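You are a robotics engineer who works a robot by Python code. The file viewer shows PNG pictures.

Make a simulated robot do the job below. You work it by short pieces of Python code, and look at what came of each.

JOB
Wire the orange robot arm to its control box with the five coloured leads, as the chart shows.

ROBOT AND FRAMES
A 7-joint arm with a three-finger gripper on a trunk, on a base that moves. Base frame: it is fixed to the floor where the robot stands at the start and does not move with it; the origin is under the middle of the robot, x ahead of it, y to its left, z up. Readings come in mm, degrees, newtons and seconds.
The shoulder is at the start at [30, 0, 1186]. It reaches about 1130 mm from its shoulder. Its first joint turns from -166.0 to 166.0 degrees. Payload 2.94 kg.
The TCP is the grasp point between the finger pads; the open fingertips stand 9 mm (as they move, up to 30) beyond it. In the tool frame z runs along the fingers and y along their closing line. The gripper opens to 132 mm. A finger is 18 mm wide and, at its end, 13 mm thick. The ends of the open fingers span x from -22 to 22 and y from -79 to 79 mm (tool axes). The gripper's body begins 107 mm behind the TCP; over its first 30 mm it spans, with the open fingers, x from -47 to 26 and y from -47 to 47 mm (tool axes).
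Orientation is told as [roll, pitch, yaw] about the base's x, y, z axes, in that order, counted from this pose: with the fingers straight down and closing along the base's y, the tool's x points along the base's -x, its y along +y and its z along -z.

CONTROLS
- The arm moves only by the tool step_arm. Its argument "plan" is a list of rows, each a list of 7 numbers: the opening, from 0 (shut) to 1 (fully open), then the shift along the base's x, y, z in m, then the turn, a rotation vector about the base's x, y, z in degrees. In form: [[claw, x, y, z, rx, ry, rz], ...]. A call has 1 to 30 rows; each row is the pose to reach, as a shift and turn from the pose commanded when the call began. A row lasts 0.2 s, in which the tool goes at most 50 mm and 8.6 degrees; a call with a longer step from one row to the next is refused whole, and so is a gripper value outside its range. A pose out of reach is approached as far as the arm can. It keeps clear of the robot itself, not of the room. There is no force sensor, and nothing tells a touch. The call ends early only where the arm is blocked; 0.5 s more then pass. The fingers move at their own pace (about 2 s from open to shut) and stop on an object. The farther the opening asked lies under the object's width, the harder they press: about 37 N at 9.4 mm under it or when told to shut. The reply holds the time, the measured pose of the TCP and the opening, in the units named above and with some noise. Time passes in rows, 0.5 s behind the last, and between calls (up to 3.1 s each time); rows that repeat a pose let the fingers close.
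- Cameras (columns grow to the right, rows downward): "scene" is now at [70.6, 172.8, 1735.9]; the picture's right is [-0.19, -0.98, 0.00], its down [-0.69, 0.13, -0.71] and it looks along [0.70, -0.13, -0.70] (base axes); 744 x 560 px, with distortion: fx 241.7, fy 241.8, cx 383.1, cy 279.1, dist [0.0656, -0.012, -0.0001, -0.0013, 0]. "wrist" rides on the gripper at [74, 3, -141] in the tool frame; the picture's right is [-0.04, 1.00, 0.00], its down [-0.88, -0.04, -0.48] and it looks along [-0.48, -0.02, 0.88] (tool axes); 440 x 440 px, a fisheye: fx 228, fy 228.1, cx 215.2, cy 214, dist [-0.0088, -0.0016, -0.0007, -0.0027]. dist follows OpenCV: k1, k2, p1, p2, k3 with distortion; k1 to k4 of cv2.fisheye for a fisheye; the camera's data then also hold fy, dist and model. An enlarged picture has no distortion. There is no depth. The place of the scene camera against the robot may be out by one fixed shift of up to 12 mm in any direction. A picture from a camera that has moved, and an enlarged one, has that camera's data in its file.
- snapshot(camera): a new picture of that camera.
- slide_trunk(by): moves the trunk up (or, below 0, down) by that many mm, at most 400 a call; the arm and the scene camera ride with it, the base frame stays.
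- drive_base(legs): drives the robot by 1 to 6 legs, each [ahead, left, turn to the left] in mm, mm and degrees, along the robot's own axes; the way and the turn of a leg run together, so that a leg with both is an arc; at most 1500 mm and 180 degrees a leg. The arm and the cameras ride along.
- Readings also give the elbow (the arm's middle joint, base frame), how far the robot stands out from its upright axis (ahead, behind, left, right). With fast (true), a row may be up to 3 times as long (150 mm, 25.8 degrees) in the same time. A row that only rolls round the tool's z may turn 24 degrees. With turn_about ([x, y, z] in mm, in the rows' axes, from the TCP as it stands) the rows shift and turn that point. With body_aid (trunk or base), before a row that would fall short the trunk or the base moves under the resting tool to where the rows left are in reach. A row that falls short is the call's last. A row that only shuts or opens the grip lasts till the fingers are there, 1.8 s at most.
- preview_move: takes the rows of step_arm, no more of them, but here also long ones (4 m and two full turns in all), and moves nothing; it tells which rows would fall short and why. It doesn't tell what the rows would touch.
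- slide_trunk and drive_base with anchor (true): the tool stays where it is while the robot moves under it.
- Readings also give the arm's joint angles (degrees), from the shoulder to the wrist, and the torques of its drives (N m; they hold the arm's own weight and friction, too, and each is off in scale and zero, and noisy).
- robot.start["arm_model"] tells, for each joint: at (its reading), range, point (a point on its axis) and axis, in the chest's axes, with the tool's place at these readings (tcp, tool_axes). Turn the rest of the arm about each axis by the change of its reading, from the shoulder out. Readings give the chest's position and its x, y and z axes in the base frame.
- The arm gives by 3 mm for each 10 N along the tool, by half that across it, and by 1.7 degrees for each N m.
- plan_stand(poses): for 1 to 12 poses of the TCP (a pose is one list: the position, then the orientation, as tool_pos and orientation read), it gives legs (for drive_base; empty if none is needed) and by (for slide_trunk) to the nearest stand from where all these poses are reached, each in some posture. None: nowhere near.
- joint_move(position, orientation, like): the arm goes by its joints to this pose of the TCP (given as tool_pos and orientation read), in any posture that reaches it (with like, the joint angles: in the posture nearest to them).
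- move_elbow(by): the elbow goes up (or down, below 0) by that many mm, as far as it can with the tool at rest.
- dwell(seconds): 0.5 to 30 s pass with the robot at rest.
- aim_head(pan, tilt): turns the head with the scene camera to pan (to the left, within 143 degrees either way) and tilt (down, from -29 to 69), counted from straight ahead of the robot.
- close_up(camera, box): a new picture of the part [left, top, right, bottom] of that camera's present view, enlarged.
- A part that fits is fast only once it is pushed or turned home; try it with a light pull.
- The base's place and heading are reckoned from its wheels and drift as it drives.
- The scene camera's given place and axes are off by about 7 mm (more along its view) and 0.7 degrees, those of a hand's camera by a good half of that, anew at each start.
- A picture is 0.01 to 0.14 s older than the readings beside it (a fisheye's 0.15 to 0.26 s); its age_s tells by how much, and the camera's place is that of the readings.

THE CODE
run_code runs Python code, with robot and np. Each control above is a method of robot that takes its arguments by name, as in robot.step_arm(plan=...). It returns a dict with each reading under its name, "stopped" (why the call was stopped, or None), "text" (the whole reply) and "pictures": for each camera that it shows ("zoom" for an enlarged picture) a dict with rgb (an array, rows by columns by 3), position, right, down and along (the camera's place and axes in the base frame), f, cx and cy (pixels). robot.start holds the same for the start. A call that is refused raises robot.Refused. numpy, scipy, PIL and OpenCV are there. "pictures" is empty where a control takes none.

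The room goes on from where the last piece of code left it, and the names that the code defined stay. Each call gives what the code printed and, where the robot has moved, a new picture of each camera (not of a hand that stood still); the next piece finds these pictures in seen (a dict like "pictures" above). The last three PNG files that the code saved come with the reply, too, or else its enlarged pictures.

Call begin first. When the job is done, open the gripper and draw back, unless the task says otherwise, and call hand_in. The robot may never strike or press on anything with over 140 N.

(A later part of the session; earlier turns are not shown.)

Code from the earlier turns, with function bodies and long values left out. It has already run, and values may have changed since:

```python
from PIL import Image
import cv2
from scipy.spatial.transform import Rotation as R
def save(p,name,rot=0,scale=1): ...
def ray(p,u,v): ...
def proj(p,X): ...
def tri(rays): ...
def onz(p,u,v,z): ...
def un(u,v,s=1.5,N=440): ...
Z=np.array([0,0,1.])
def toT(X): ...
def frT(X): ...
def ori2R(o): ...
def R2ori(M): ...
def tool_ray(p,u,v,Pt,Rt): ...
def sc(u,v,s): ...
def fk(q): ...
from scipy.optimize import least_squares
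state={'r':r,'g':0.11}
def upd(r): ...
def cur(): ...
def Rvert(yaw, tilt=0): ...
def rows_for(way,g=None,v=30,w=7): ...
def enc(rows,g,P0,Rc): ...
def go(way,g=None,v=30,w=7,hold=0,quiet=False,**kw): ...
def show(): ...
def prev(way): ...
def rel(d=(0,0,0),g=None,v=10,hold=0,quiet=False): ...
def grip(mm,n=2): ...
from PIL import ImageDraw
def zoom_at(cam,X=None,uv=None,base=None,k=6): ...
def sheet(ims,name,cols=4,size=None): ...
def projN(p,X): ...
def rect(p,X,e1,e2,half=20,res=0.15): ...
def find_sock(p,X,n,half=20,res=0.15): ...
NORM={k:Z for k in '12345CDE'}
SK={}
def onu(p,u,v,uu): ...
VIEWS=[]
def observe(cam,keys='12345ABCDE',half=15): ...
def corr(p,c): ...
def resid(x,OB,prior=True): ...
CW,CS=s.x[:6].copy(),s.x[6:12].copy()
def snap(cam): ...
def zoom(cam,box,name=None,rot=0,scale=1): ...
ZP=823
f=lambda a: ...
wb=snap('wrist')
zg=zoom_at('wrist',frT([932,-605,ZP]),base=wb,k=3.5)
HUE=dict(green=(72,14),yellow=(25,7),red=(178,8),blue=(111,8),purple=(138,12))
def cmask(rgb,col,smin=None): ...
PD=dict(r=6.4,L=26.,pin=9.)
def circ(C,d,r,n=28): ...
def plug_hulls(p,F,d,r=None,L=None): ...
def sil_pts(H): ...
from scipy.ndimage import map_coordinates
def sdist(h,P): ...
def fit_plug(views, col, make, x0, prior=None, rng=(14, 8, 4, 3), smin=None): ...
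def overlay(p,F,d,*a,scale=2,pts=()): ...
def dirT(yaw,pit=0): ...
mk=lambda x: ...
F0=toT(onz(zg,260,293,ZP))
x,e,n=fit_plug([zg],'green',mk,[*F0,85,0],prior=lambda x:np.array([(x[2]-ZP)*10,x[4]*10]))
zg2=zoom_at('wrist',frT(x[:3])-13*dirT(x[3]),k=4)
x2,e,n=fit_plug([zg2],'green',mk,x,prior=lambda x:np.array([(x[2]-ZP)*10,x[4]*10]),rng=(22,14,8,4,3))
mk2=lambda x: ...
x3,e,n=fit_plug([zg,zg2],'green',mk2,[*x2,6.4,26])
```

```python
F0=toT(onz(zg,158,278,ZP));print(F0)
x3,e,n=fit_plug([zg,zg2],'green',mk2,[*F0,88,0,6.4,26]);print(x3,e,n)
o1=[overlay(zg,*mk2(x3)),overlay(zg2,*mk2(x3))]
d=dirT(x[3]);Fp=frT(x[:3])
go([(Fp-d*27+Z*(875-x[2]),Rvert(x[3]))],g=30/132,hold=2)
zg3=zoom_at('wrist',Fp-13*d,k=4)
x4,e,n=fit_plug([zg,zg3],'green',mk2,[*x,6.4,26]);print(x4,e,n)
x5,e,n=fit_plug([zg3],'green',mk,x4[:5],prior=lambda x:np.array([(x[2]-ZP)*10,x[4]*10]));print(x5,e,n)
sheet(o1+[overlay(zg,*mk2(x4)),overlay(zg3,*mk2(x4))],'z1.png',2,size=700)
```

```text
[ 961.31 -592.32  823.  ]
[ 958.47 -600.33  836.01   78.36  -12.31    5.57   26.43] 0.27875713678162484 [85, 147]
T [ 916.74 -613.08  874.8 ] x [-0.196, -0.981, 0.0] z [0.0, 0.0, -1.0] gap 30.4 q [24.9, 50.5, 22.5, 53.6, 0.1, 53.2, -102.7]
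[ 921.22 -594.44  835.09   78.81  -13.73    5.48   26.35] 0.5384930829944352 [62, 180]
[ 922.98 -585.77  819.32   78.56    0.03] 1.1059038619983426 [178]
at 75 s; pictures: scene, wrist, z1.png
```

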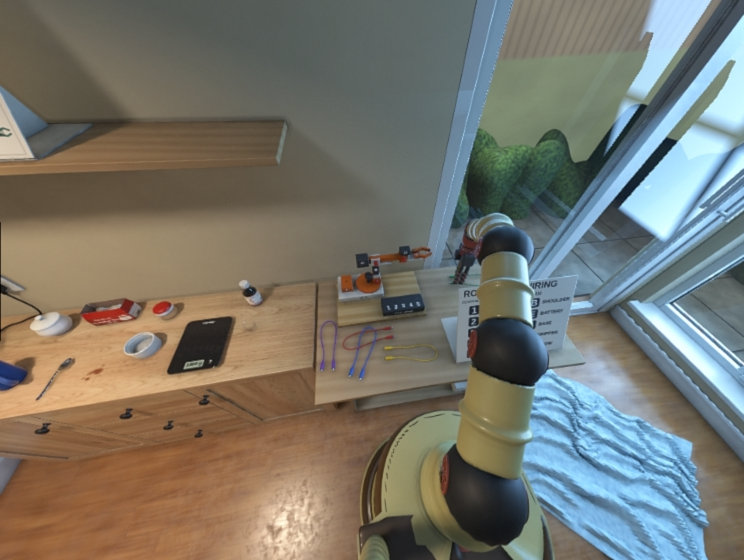

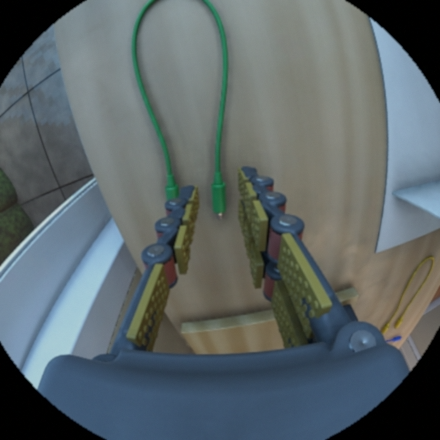

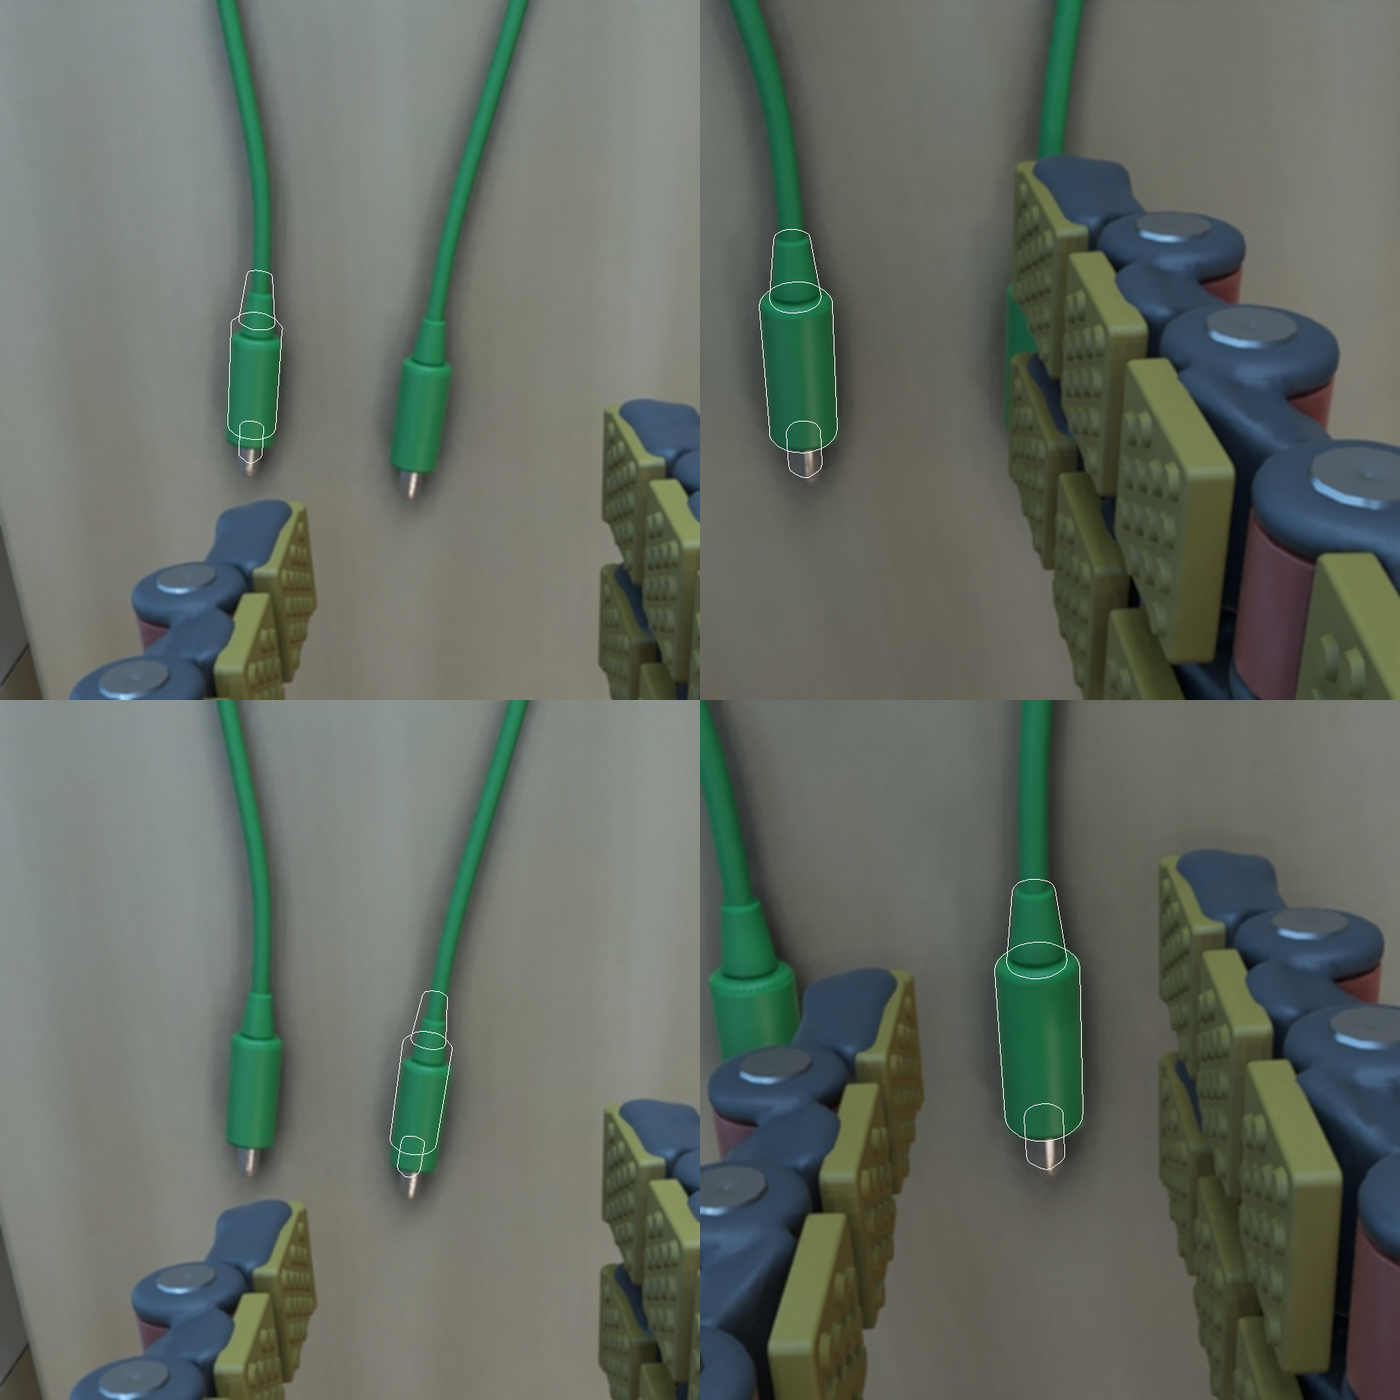

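```python
PD['r']=6.0
def fit_plug(views,col,make,x0,prior=None,rng=(16,12,8,6,5),smin=None):
    ms=[cmask(p['rgb'],col,smin) for p in views];x=np.array(x0,float);xi=x.copy()
    for it,rg in enumerate(rng):
        E=[]
        for p,m in zip(views,ms):
            P,N=sil_pts(plug_hulls(p,*make(x)));t=np.arange(-rg,rg+.01,.25)
            Q=P[:,None]+N[:,None]*t[None,:,None]
            val=map_coordinates(m,[Q[...,1],Q[...,0]],order=1,mode='nearest')
            ok=(val[:,:4].mean(1)>.7)&(val[:,-4:].mean(1)<.3)
            pos=-rg+val.sum(1)*.25-.125
            E.append((P+N*pos[:,None])[ok])
        def res(x):
            out=[]
            for p,e in zip(views,E):
                H=plug_hulls(p,*make(x));d=np.minimum(sdist(H[0].astype(float),e),sdist(H[1].astype(float),e))
                c=max(1.5,rg/3);out.append(np.sign(d)*np.sqrt(2*c*c*(np.sqrt(1+(d/c)**2)-1)))
            if prior: out.append(prior(x))
            out.append((x-xi)*0.05)
            return np.concatenate(out)
        for k in range(8):
            r0=res(x);J=np.stack([(res(x+0.03*np.eye(len(x))[i])-res(x-0.03*np.eye(len(x))[i]))/0.06 for i in range(len(x))],1)
            dx=-np.linalg.solve(J.T@J+0.3*np.eye(len(x)),J.T@r0);x=x+dx
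            if np.abs(dx).max()<0.01:break
    return x,round(float(np.median(np.abs(r0[:sum(len(e) for e in E)]))),2),[len(e) for e in E]
pp=lambda x:np.array([x[4]*10])
x3,e,n=fit_plug([zg,zg2],'green',mk2,[961,-592,823,80,0,6,26],pp);print(x3,e,n)
x4,e,n=fit_plug([zg,zg3],'green',mk2,[*x,6,26],pp);print(x4,e,n)
x5,e,n=fit_plug([zg3],'green',mk,x4[:5],pp);print(x5,e,n)
sheet([overlay(zg,*mk2(x3)),overlay(zg2,*mk2(x3)),overlay(zg,*mk2(x4)),overlay(zg3,*mk2(x4))],'z1.png',2,size=700)
```

```text
[ 958.39 -600.5   837.83   78.79   -0.01    5.58   24.08] 0.34 [100, 158]
[ 923.02 -584.74  818.26   78.67   -0.03    6.11   27.35] 0.73 [104, 180]
[ 922.61 -587.71  823.43   78.55    0.01] 0.22 [181]
at 75 s; pictures: z1.png
```

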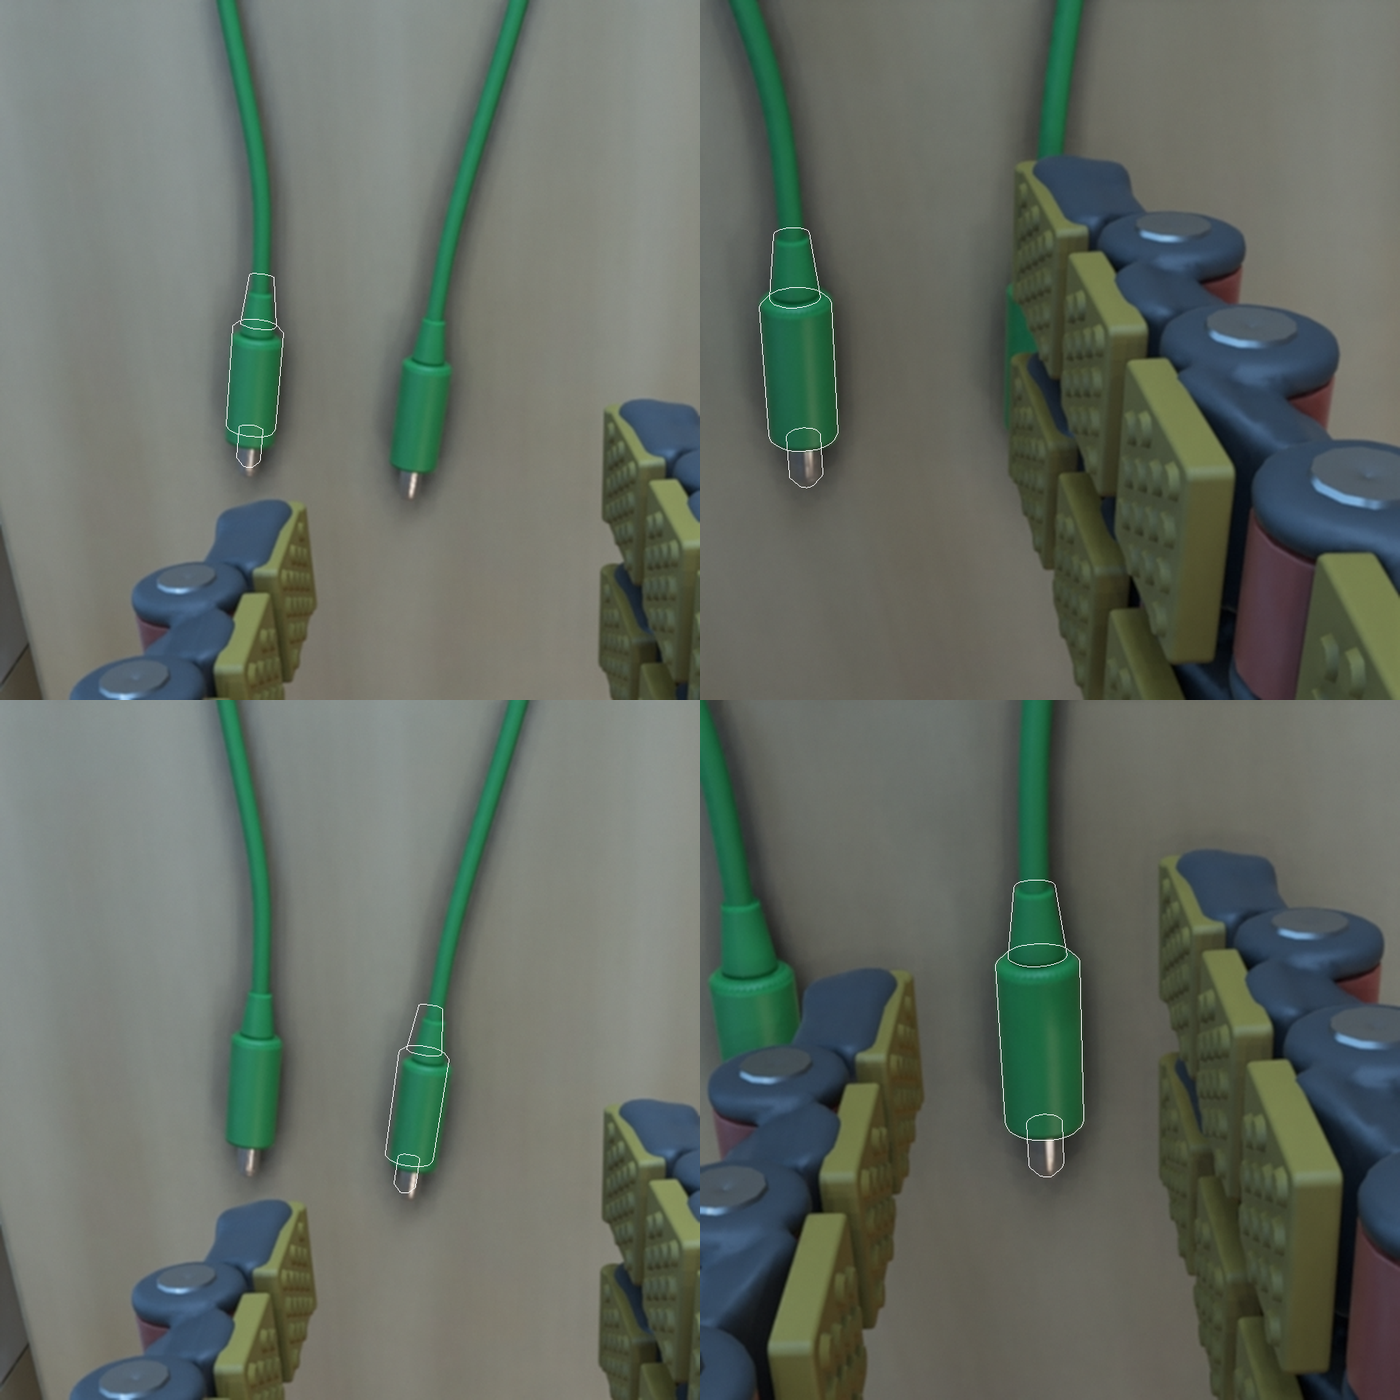

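```python
def settle(t=0.6): upd(robot.dwell(seconds=t))
settle()
zg4=zoom_at('wrist',Fp-13*d,k=4)
x5,e,n=fit_plug([zg4],'green',mk,x5,pp);print(x5,e,n);show()
d=dirT(x5[3]);Fp=frT(x5[:3])
Pg=Fp-d*27.5;Pg[2]=852
go([(Pg,Rvert(x5[3]))],g=26/132,v=10,hold=3)
print(state['r']['joint torques'])
def nudge(dT,n=1,hold=2,g=None):
    g=state['g'] if g is None else g;state['g']=g
    dd=frT(dT)/1000
    return upd(robot.step_arm(plan=[[g,*map(float,dd*(i+1)/n),0,0,0] for i in range(n)]+[[g,*map(float,dd),0,0,0]]*hold))
for i in range(8):
    r=nudge([0,0,-1.2]);print(toT(r['tool_pos']),r['joint torques'],r['finger_gap'])
zg4=zoom_at('wrist',Fp-13*d,k=4)
x6,e,n=fit_plug([zg4],'green',mk,x5,pp);print(x6,e,n)
overlay(zg4,*mk(x6)).save('z1.png')
```

```text
[ 921.91 -586.96  823.71   78.6     0.01] 0.26 [181]
T [ 916.48 -612.93  875.3 ] x [-0.196, -0.981, 0.0] z [0.0, 0.0, -1.0] gap 30.4 q [24.9, 50.5, 22.4, 53.6, 0.1, 53.2, -102.7]
T [ 916.73 -614.55  852.2 ] x [-0.196, -0.981, -0.002] z [-0.003, 0.002, -1.0] gap 26.4 q [25.1, 52.6, 22.5, 52.4, 0.2, 52.3, -102.9]
[0.99, -43.37, -27.68, -8.67, -0.08, -0.05, -0.16]
[ 917.9  -613.26  851.3 ] [0.6, -44.1, -27.52, -8.79, -0.11, -0.04, -0.1] 26.4
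[ 917.81 -613.21  851.7 ] [1.5, -44.31, -27.07, -8.44, -0.05, -0.14, -0.08] 26.4
[ 915.93 -612.06  849.3 ] [1.02, -43.68, -27.33, -8.82, -0.07, -0.11, -0.1] 26.4
[ 917.25 -613.81  849.1 ] [0.87, -43.74, -27.21, -8.53, -0.14, -0.1, -0.11] 26.4
[ 917.61 -613.78  849.  ] [0.09, -41.5, -26.58, -8.38, 0.01, -0.22, -0.15] 26.4
[ 917.61 -613.78  848.9 ] [0.23, -38.61, -24.48, -7.58, 0.08, -0.13, -0.08] 26.4
[ 917.58 -614.45  848.8 ] [-0.28, -37.53, -23.66, -7.78, -0.01, -0.53, -0.12] 26.4
[ 917.58 -614.45  848.7 ] [0.39, -36.09, -22.29, -6.5, 0.0, -0.5, -0.17] 26.4
[ 921.24 -585.5   824.19   78.55    0.01] 0.31 [203]
at 83 s; pictures: scene, wrist, z1.png
```

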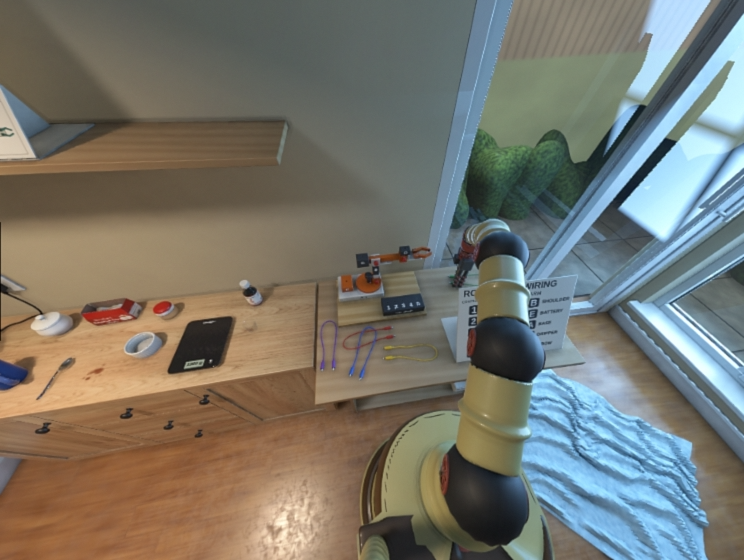

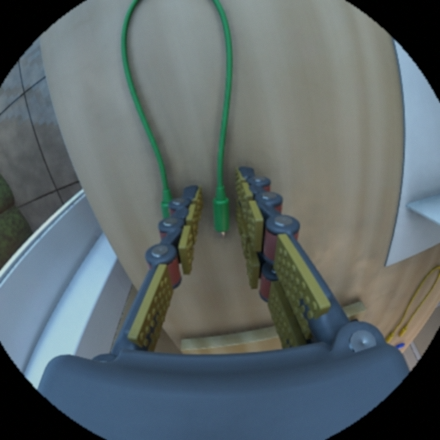

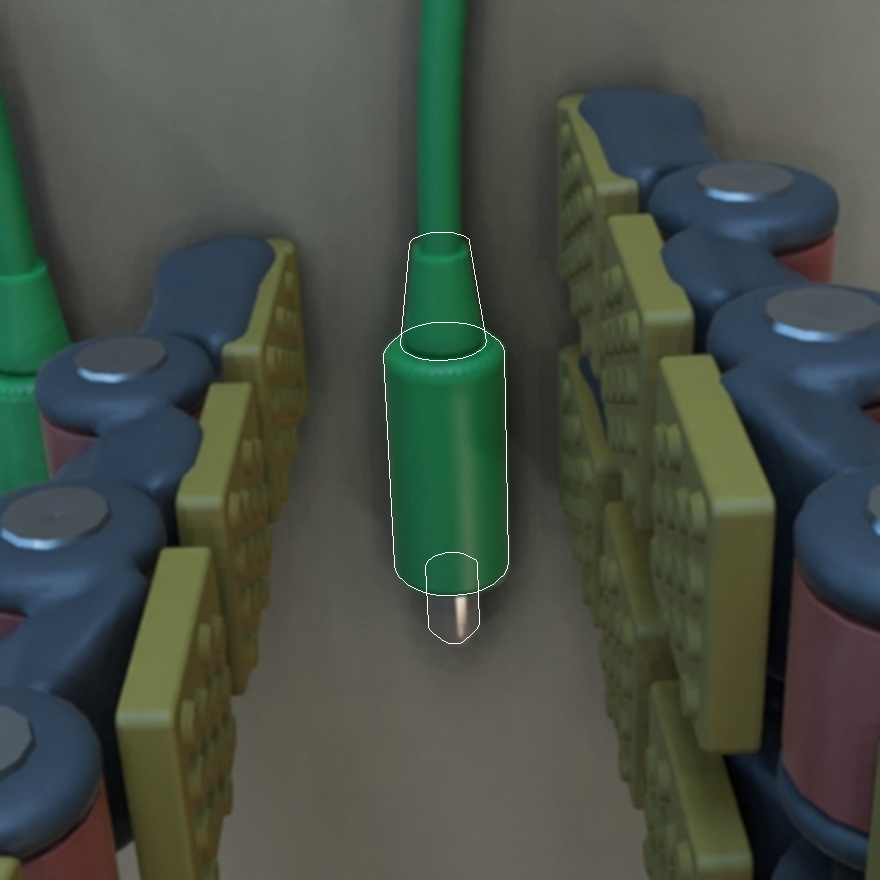

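```python
r=nudge([0,0,6.8],n=2,hold=3);print(toT(r['tool_pos']),r['joint torques'])
def inhand(F,d):
    P,Rm=cur();return Rm.T@(F-P),Rm.T@d
zg4=zoom_at('wrist',Fp-13*d,k=4)
x6,e,n=fit_plug([zg4],'green',mk,x6,pp);print(x6,e,n,inhand(*mk(x6)))
```

```text
[ 917.5  -613.15  852.1 ] [1.61, -43.44, -27.35, -8.67, -0.06, -0.1, -0.17]
[ 922.02 -585.32  822.91   78.46    0.  ] 0.31 [201] (array([-28.12,   0.92,  29.24]), array([-1., -0.,  0.]))
at 84 s; pictures: scene, wrist, 247_zoom.png
```

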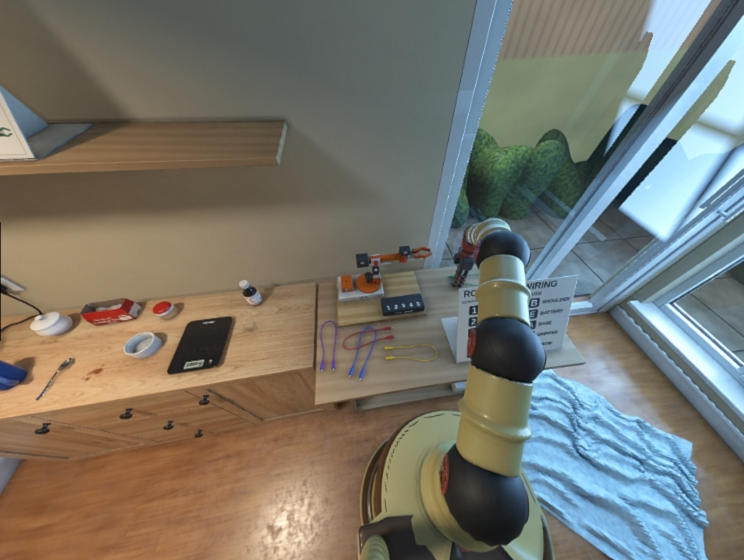

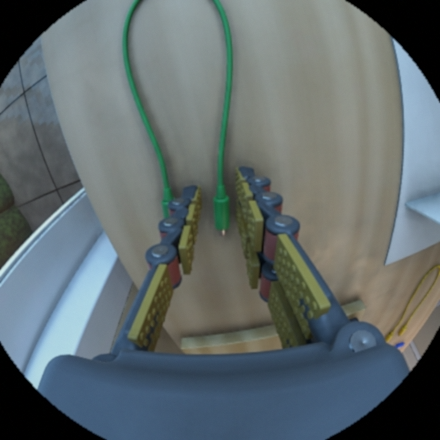

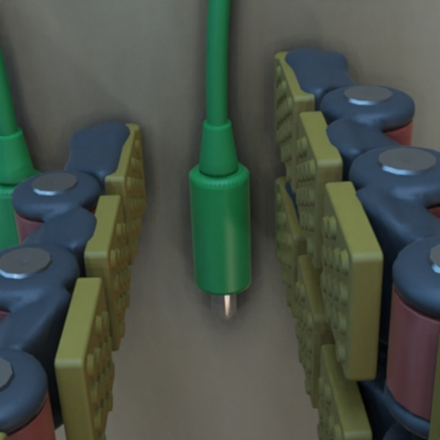

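```python
r=nudge([0,0,-2.6],n=1,hold=3);print(toT(r['tool_pos']),r['joint torques'])
r=grip(0,4);print(toT(r['tool_pos']),r['joint torques'],r['finger_gap'])
r=nudge([0,0,25],n=3,hold=4);print(toT(r['tool_pos']),r['joint torques'],r['finger_gap'])
def held(col,x0=(-27,0,24,0,0),k=4,smin=None,zprior=None):
    P,Rm=cur()
    def mkh(x):
        a,b=np.radians(x[3:5]);return P+Rm@np.array(x[:3]),Rm@np.array([-np.cos(a)*np.cos(b),np.sin(a)*np.cos(b),np.sin(b)])
    p=zoom_at('wrist',P+Rm@np.array([-20,0,24]),k=k)
    x,e,n=fit_plug([p],col,mkh,x0,lambda x:np.array([x[4]*1.5]+([(x[2]-zprior)*20] if zprior else [])),smin=smin)
    print('held',x,e,n);return x,p,mkh
xh,p,mkh=held('green');overlay(p,*mkh(xh)).save('z1.png')
P,Rm=cur();zoom_at('scene',P,k=6)
save(zoom_at('scene',P,k=6),'z2.png')
```

```text
[ 919.2  -613.17  850.1 ] [1.44, -42.33, -25.98, -7.46, -0.1, -0.02, -0.14]
[ 917.95 -614.2   848.4 ] [1.13, -43.99, -27.23, -9.08, -0.05, -0.13, -0.11] 11.2
[ 916.27 -614.76  873.5 ] [0.89, -43.18, -27.27, -9.3, -0.05, -0.13, -0.15] 11.2
held [-31.03   1.09  31.09  -1.2   -3.65] 0.62 [194]
at 88 s; pictures: scene, wrist, z1.png, z2.png
```

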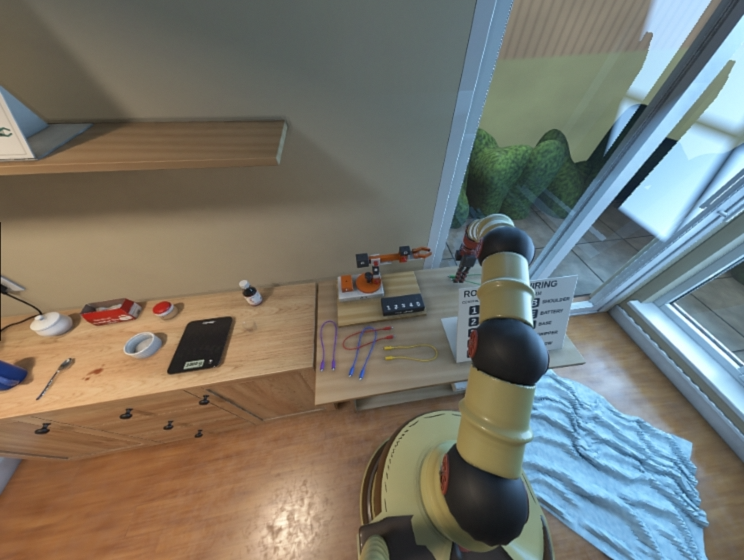

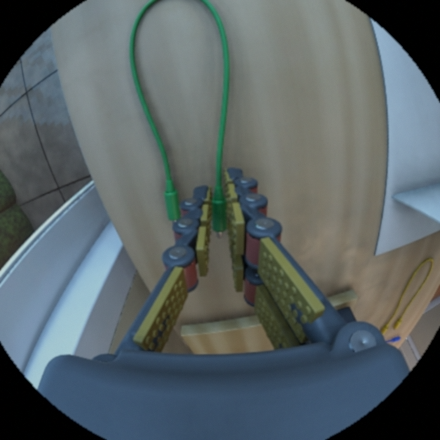

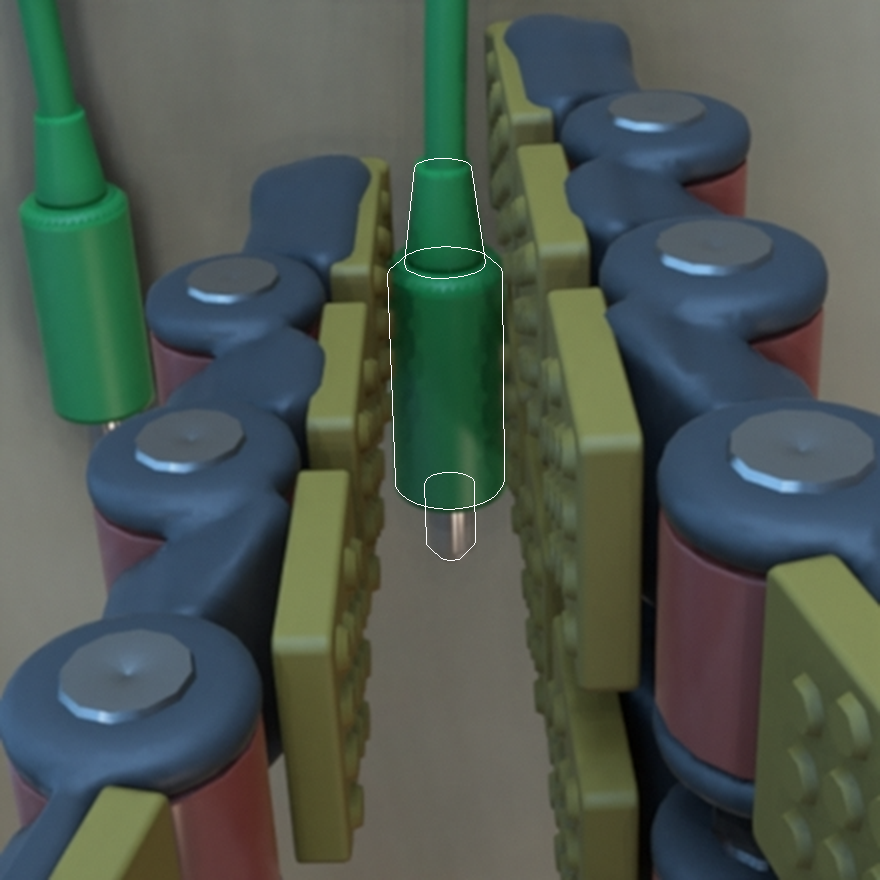

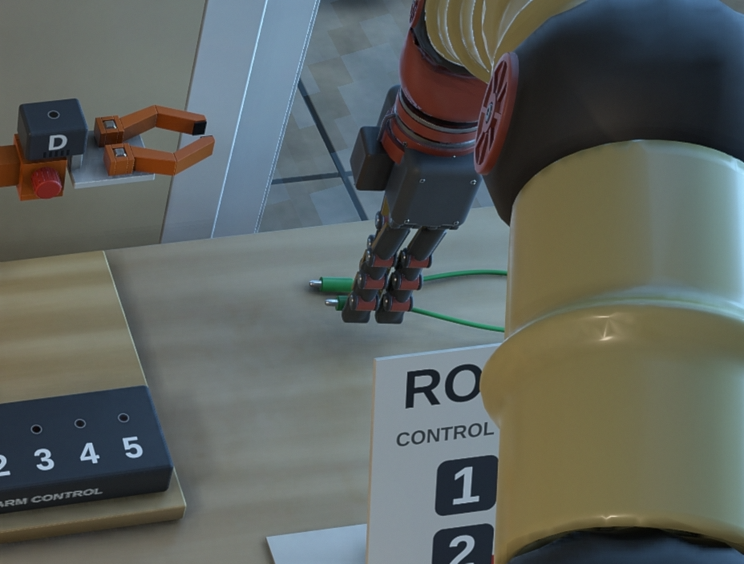

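```python
go([(frT([905,-600,1000]),Rvert(80)),(frT([880,-540,1150]),Rvert(80))],v=25,hold=2)
P,Rm=cur();save(zoom_at('scene',P-Z*150,k=3.5),'z1.png')
go([(frT([860,-480,1280]),Rvert(70))],v=25,hold=4)
P,Rm=cur();save(zoom_at('scene',P-Z*150,k=3),'z2.png')
```

```text
T [ 881.1  -540.08 1149.2 ] x [-0.179, -0.984, 0.0] z [0.0, 0.0, -1.0] gap 11.2 q [20.7, 27.4, 17.7, 64.3, 0.2, 70.3, -99.6]
T [ 857.69 -479.51 1283.7 ] x [-0.342, -0.94, 0.0] z [0.005, -0.002, -1.0] gap 11.2 q [16.5, 20.7, 12.8, 63.8, 0.0, 82.2, -85.6]
at 95 s; pictures: scene, wrist, z1.png, z2.png
```

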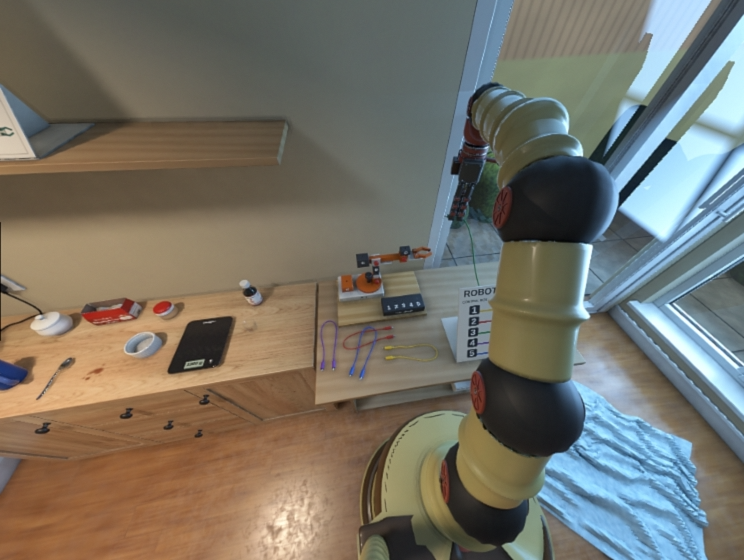

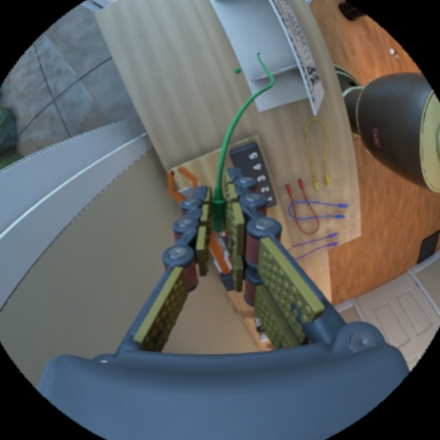

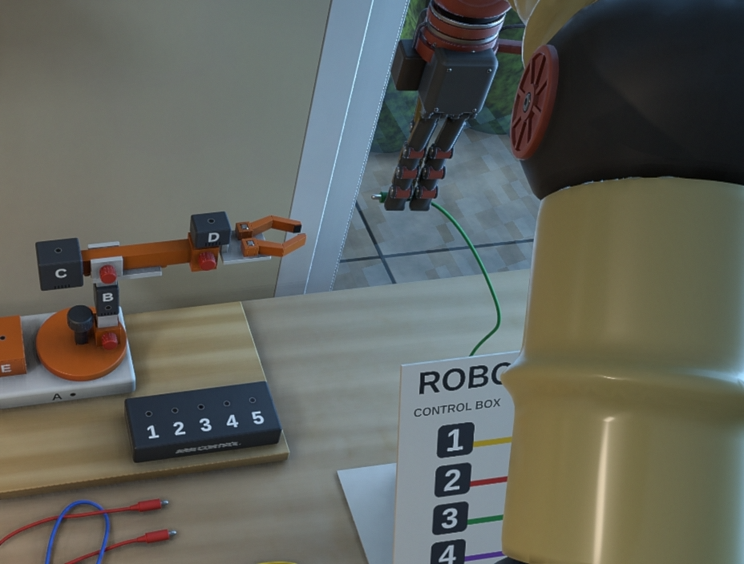

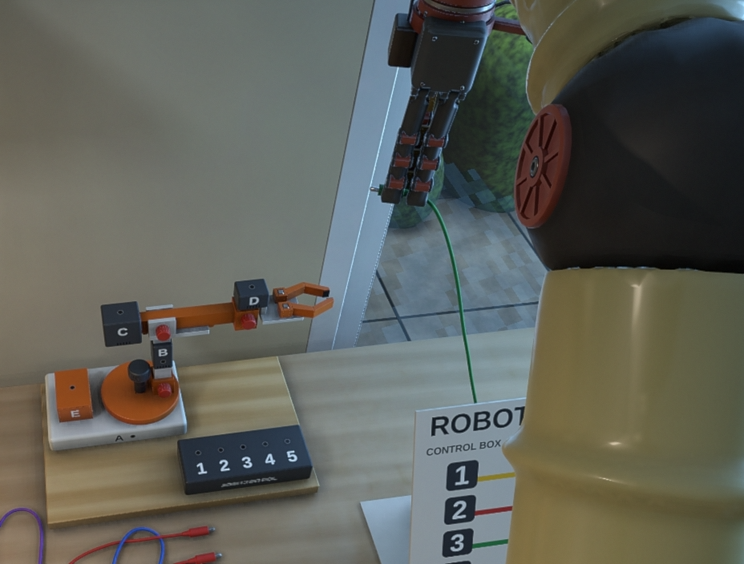

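```python
p1=zoom('wrist',[200,20,320,140],'z1.png',0,2)
print(toT(p1['position']))
settle(1.5)
p2=zoom('wrist',[200,20,320,140],'z2.png',0,2)
```

```text
[ 833.53 -544.43 1412.84]
at 100 s; pictures: scene, wrist, z1.png, z2.png
```

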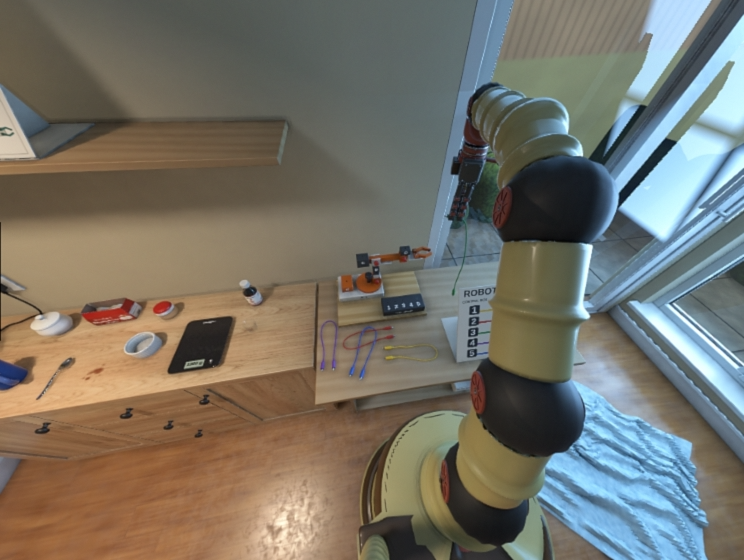

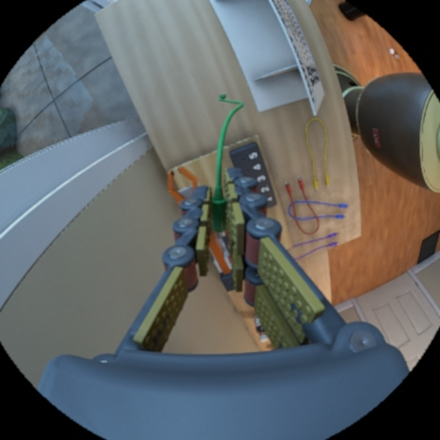

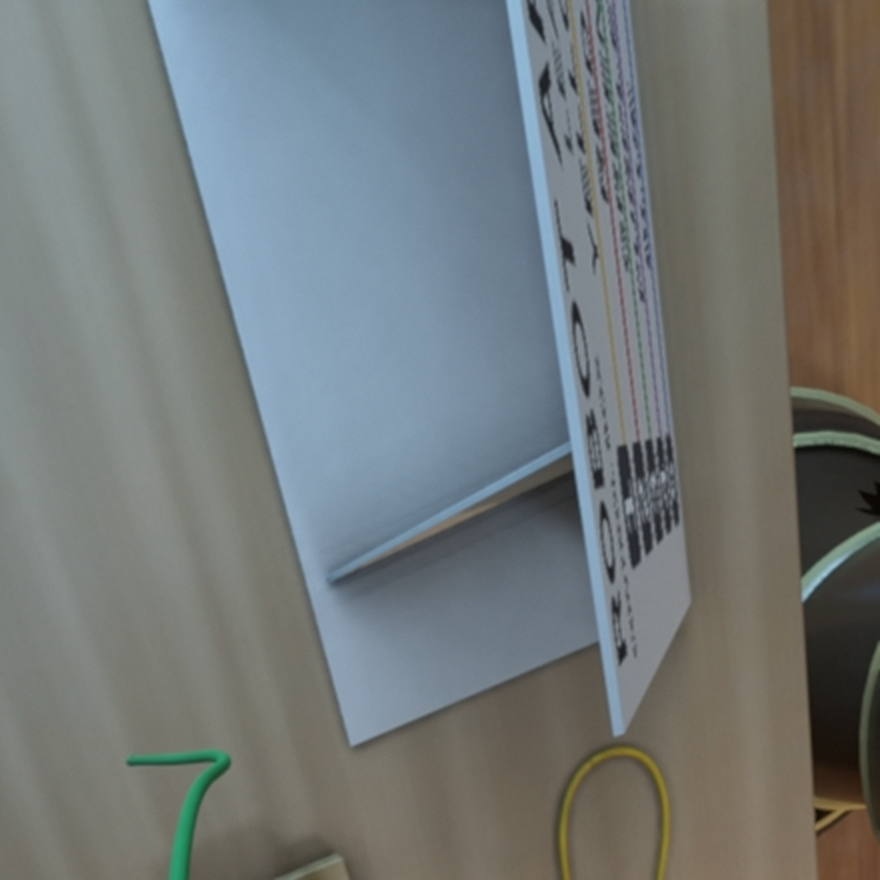

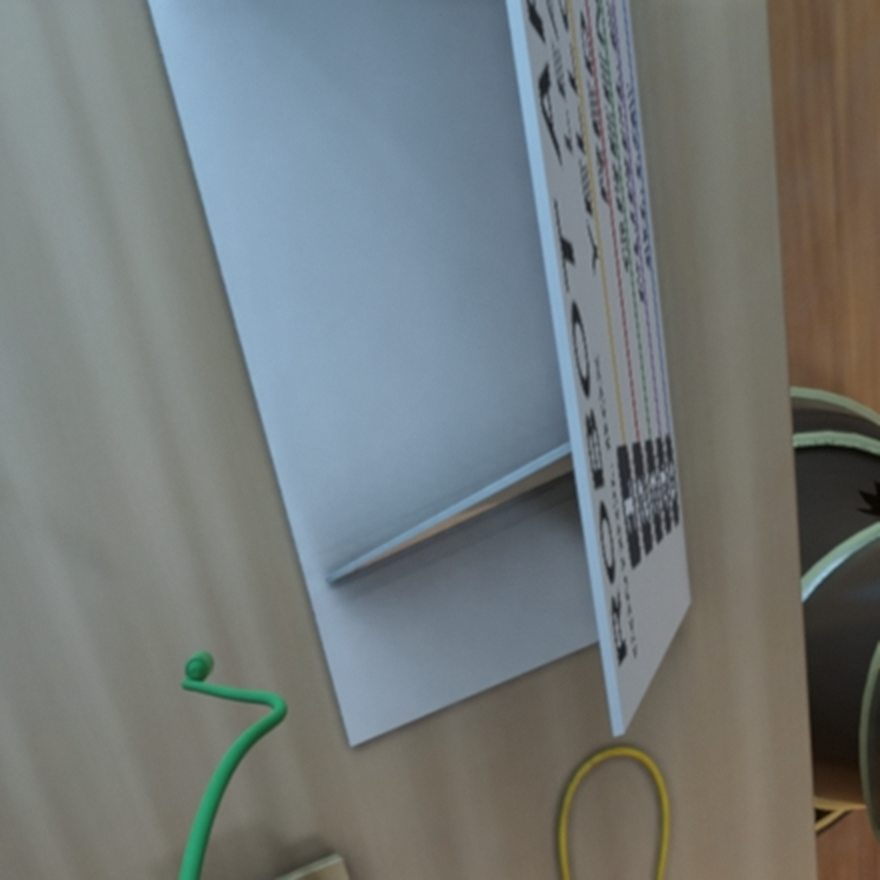

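```python
def smooth(way,g=None,v=20,w=5,hold=0,quiet=False):
    # one eased path through the waypoints
    P0,Rc=cur();Ps=[P0];Rs=[Rc]
    for P,Rm in way: Ps.append(Ps[-1] if P is None else np.array(P,float));Rs.append(Rs[-1] if Rm is None else Rm)
    L=[max(np.linalg.norm(Ps[i+1]-Ps[i])/v,np.degrees(R.from_matrix(Rs[i+1]@Rs[i].T).magnitude())/w,1e-3) for i in range(len(way))]
    cum=np.r_[0,np.cumsum(L)];T=cum[-1];ramp=min(4,T)
    N=int(np.ceil(T+ramp));t=np.arange(N)+.5
    sp=np.minimum(1,np.minimum(t,N-t)/ramp);s_=np.cumsum(sp)/sp.sum()*T
    pts=[]
    for q in s_:
        i=min(np.searchsorted(cum,q,'right')-1,len(L)-1);a=(q-cum[i])/L[i]
        pts.append((Ps[i]+(Ps[i+1]-Ps[i])*a,R.from_rotvec(R.from_matrix(Rs[i+1]@Rs[i].T).as_rotvec()*a).as_matrix()@Rs[i]))
    return go(pts,g,v=49,w=8.5,hold=hold,quiet=quiet)
smooth([(frT([800,-350,1300]),Rvert(30)),(frT([790,-180,1300]),Rvert(-40)),(frT([880,-70,1290]),Rvert(-90))],v=20,w=6,hold=4)
settle(3)
P,Rm=cur();pa=zoom_at('scene',P-Z*250,k=2.8);save(pa,'z1.png',0,1.5)
```

```text
T [ 881.84  -69.41 1285.5 ] x [-0.002, 1.0, 0.005] z [-0.002, 0.005, -1.0] gap 11.1 q [-18.3, 28.4, 9.6, 55.1, 0.4, 86.5, 109.3]
at 115 s; pictures: scene, wrist, z1.png
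```

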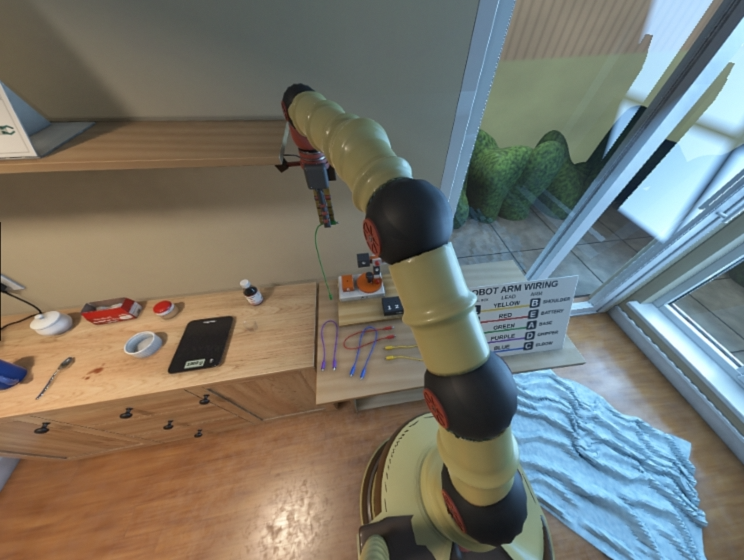

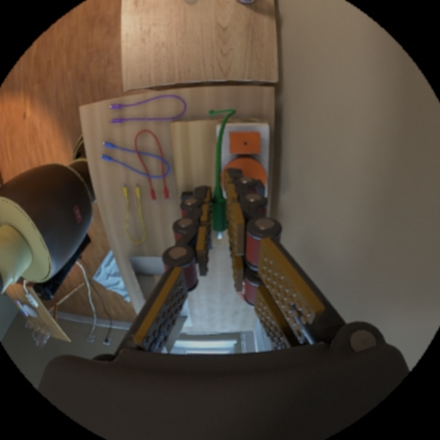

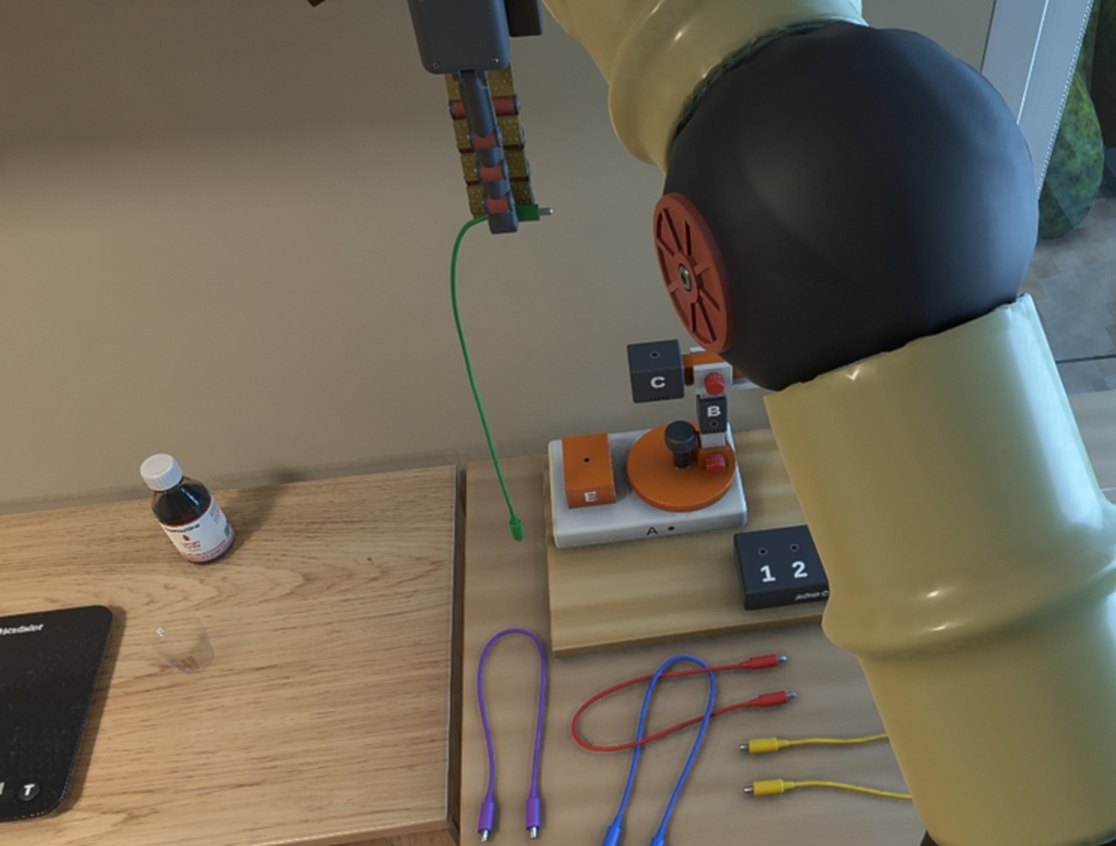

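```python
sb=snap('scene');wb=snap('wrist')
s7=corr(VIEWS[7]['b'],CS)
print('shelf front bottom corner',[toT(tri([ray(sb,279,164),ray(s7,293,51)])[0])])
print('shelf front top corner',[toT(tri([ray(sb,281,150),ray(s7,298,25)])[0])])
X,e=tri([ray(pa,*sc(518,538,1.5)),ray(wb,211,112)]);print(toT(X),e)
ps=zoom('scene',[240,100,360,200],'z1.png')
```

```text
shelf front bottom corner [array([ 833.53,   -0.32, 1467.78])]
shelf front top corner [array([ 818.64,  -18.05, 1501.8 ])]
[875.64 -19.96 879.43] [0.95, 0.95]
at 115 s; pictures: z1.png
```

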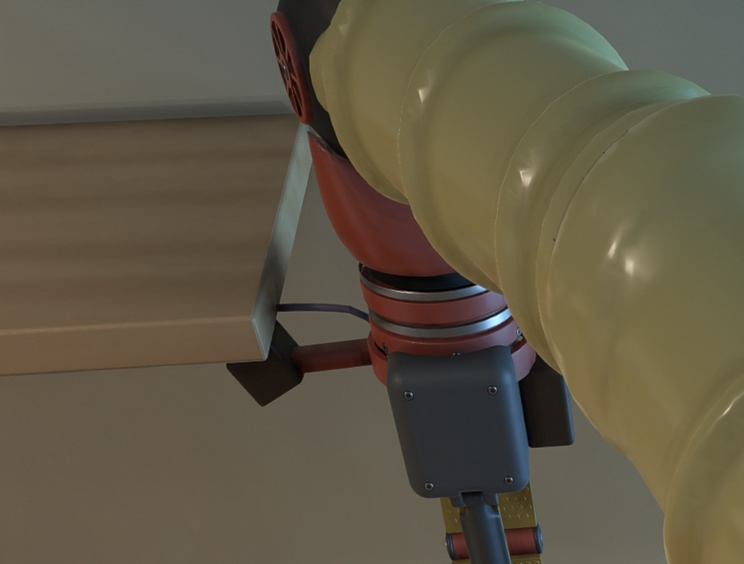

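```python
smooth([(frT([885,-85,1270]),Rvert(-90,-6)),(frT([915,-72,1250]),Rvert(-90,-18))],v=10,w=3,hold=5)
settle(2)
smooth([(frT([915,-72,1230]),Rvert(-90,-18)),(frT([870,-70,1190]),Rvert(-100,-15)),(frT([810,-65,1110]),Rvert(-110,-10))],v=15,w=4,hold=3)
P,Rm=cur();pa=zoom_at('scene',frT([850,-50,900]),k=3.5);save(pa,'z1.png',0,1.3)
```

```text
T [ 914.39  -72.47 1249.5 ] x [-0.002, 0.951, 0.311] z [-0.001, 0.311, -0.951] gap 11.1 q [-11.0, 28.3, 12.8, 57.5, 18.1, 77.7, 98.4]
T [ 810.58  -63.9  1110.2 ] x [0.334, 0.927, 0.17] z [0.064, 0.158, -0.985] gap 11.1 q [-17.9, 13.2, 25.8, 82.5, 9.5, 52.2, 123.3]
at 125 s; pictures: scene, wrist, z1.png
```

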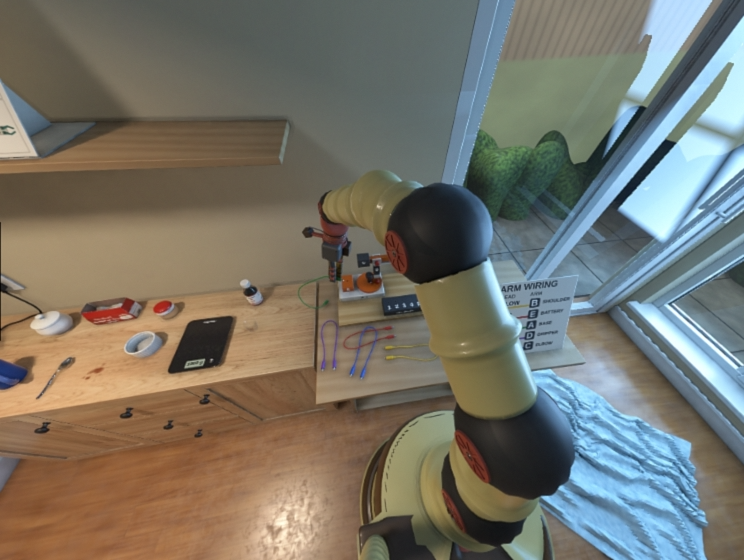

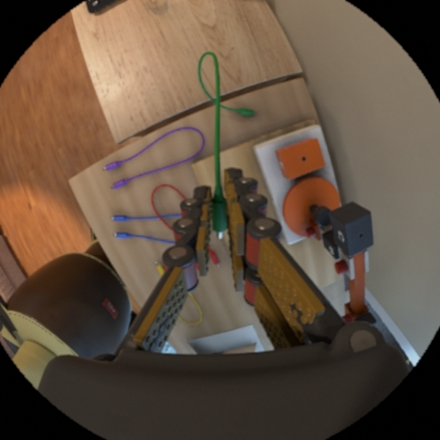

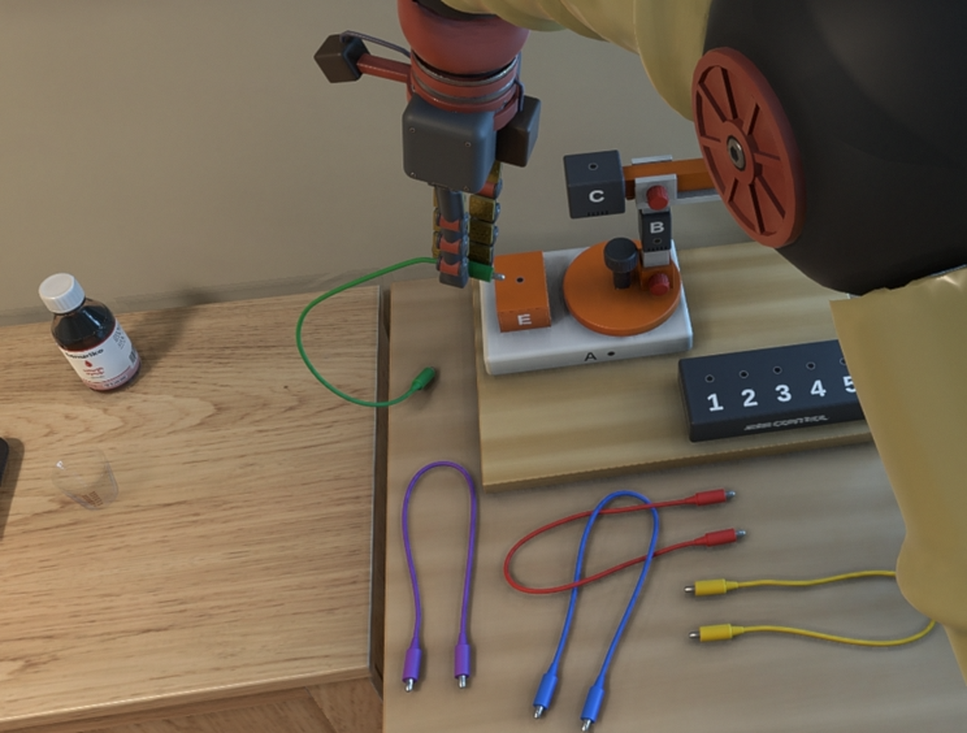

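```python
smooth([(frT([810,-150,1030]),Rvert(-60)),(frT([815,-172,950]),Rvert(-10)),(frT([815,-172,910]),Rvert(0))],v=15,w=5,hold=3)
settle()
def see_sock(k,half=15,name=None,X=None):
    X=SK[k] if X is None else X
    p=zoom_at('wrist',X,k=5);uv,s_,t=find_sock(p,X,NORM[k],half)
    o,d=ray(p,*uv);n=NORM[k];Xp=o+d*((X-o)@n)/(d@n)
    print('sock',k,'score',round(s_,2),'on plane',toT(Xp));return (o,d),p,t,Xp
rA1,p,t,Xp=see_sock('A',20)
xh,ph,mkh=held('green',zprior=25)
sheet([overlay(p,None,None,pts=[Xp]),overlay(ph,*mkh(xh))],'z1.png',2)
pa=zoom_at('scene',frT([830,-120,870]),k=4);save(pa,'z2.png',0,1.3)
```

```text
T [ 814.26 -172.62  910.4 ] x [-1.0, 0.007, 0.0] z [-0.0, -0.005, -1.0] gap 11.1 q [-11.4, 24.8, 34.1, 81.6, -0.2, 39.1, 12.7]
sock A score 0.87 on plane [ 883.08 -172.75  851.21]
held [-26.36   0.65  25.01   1.02  -0.21] 0.45 [86]
at 134 s; pictures: scene, wrist, z1.png, z2.png
```

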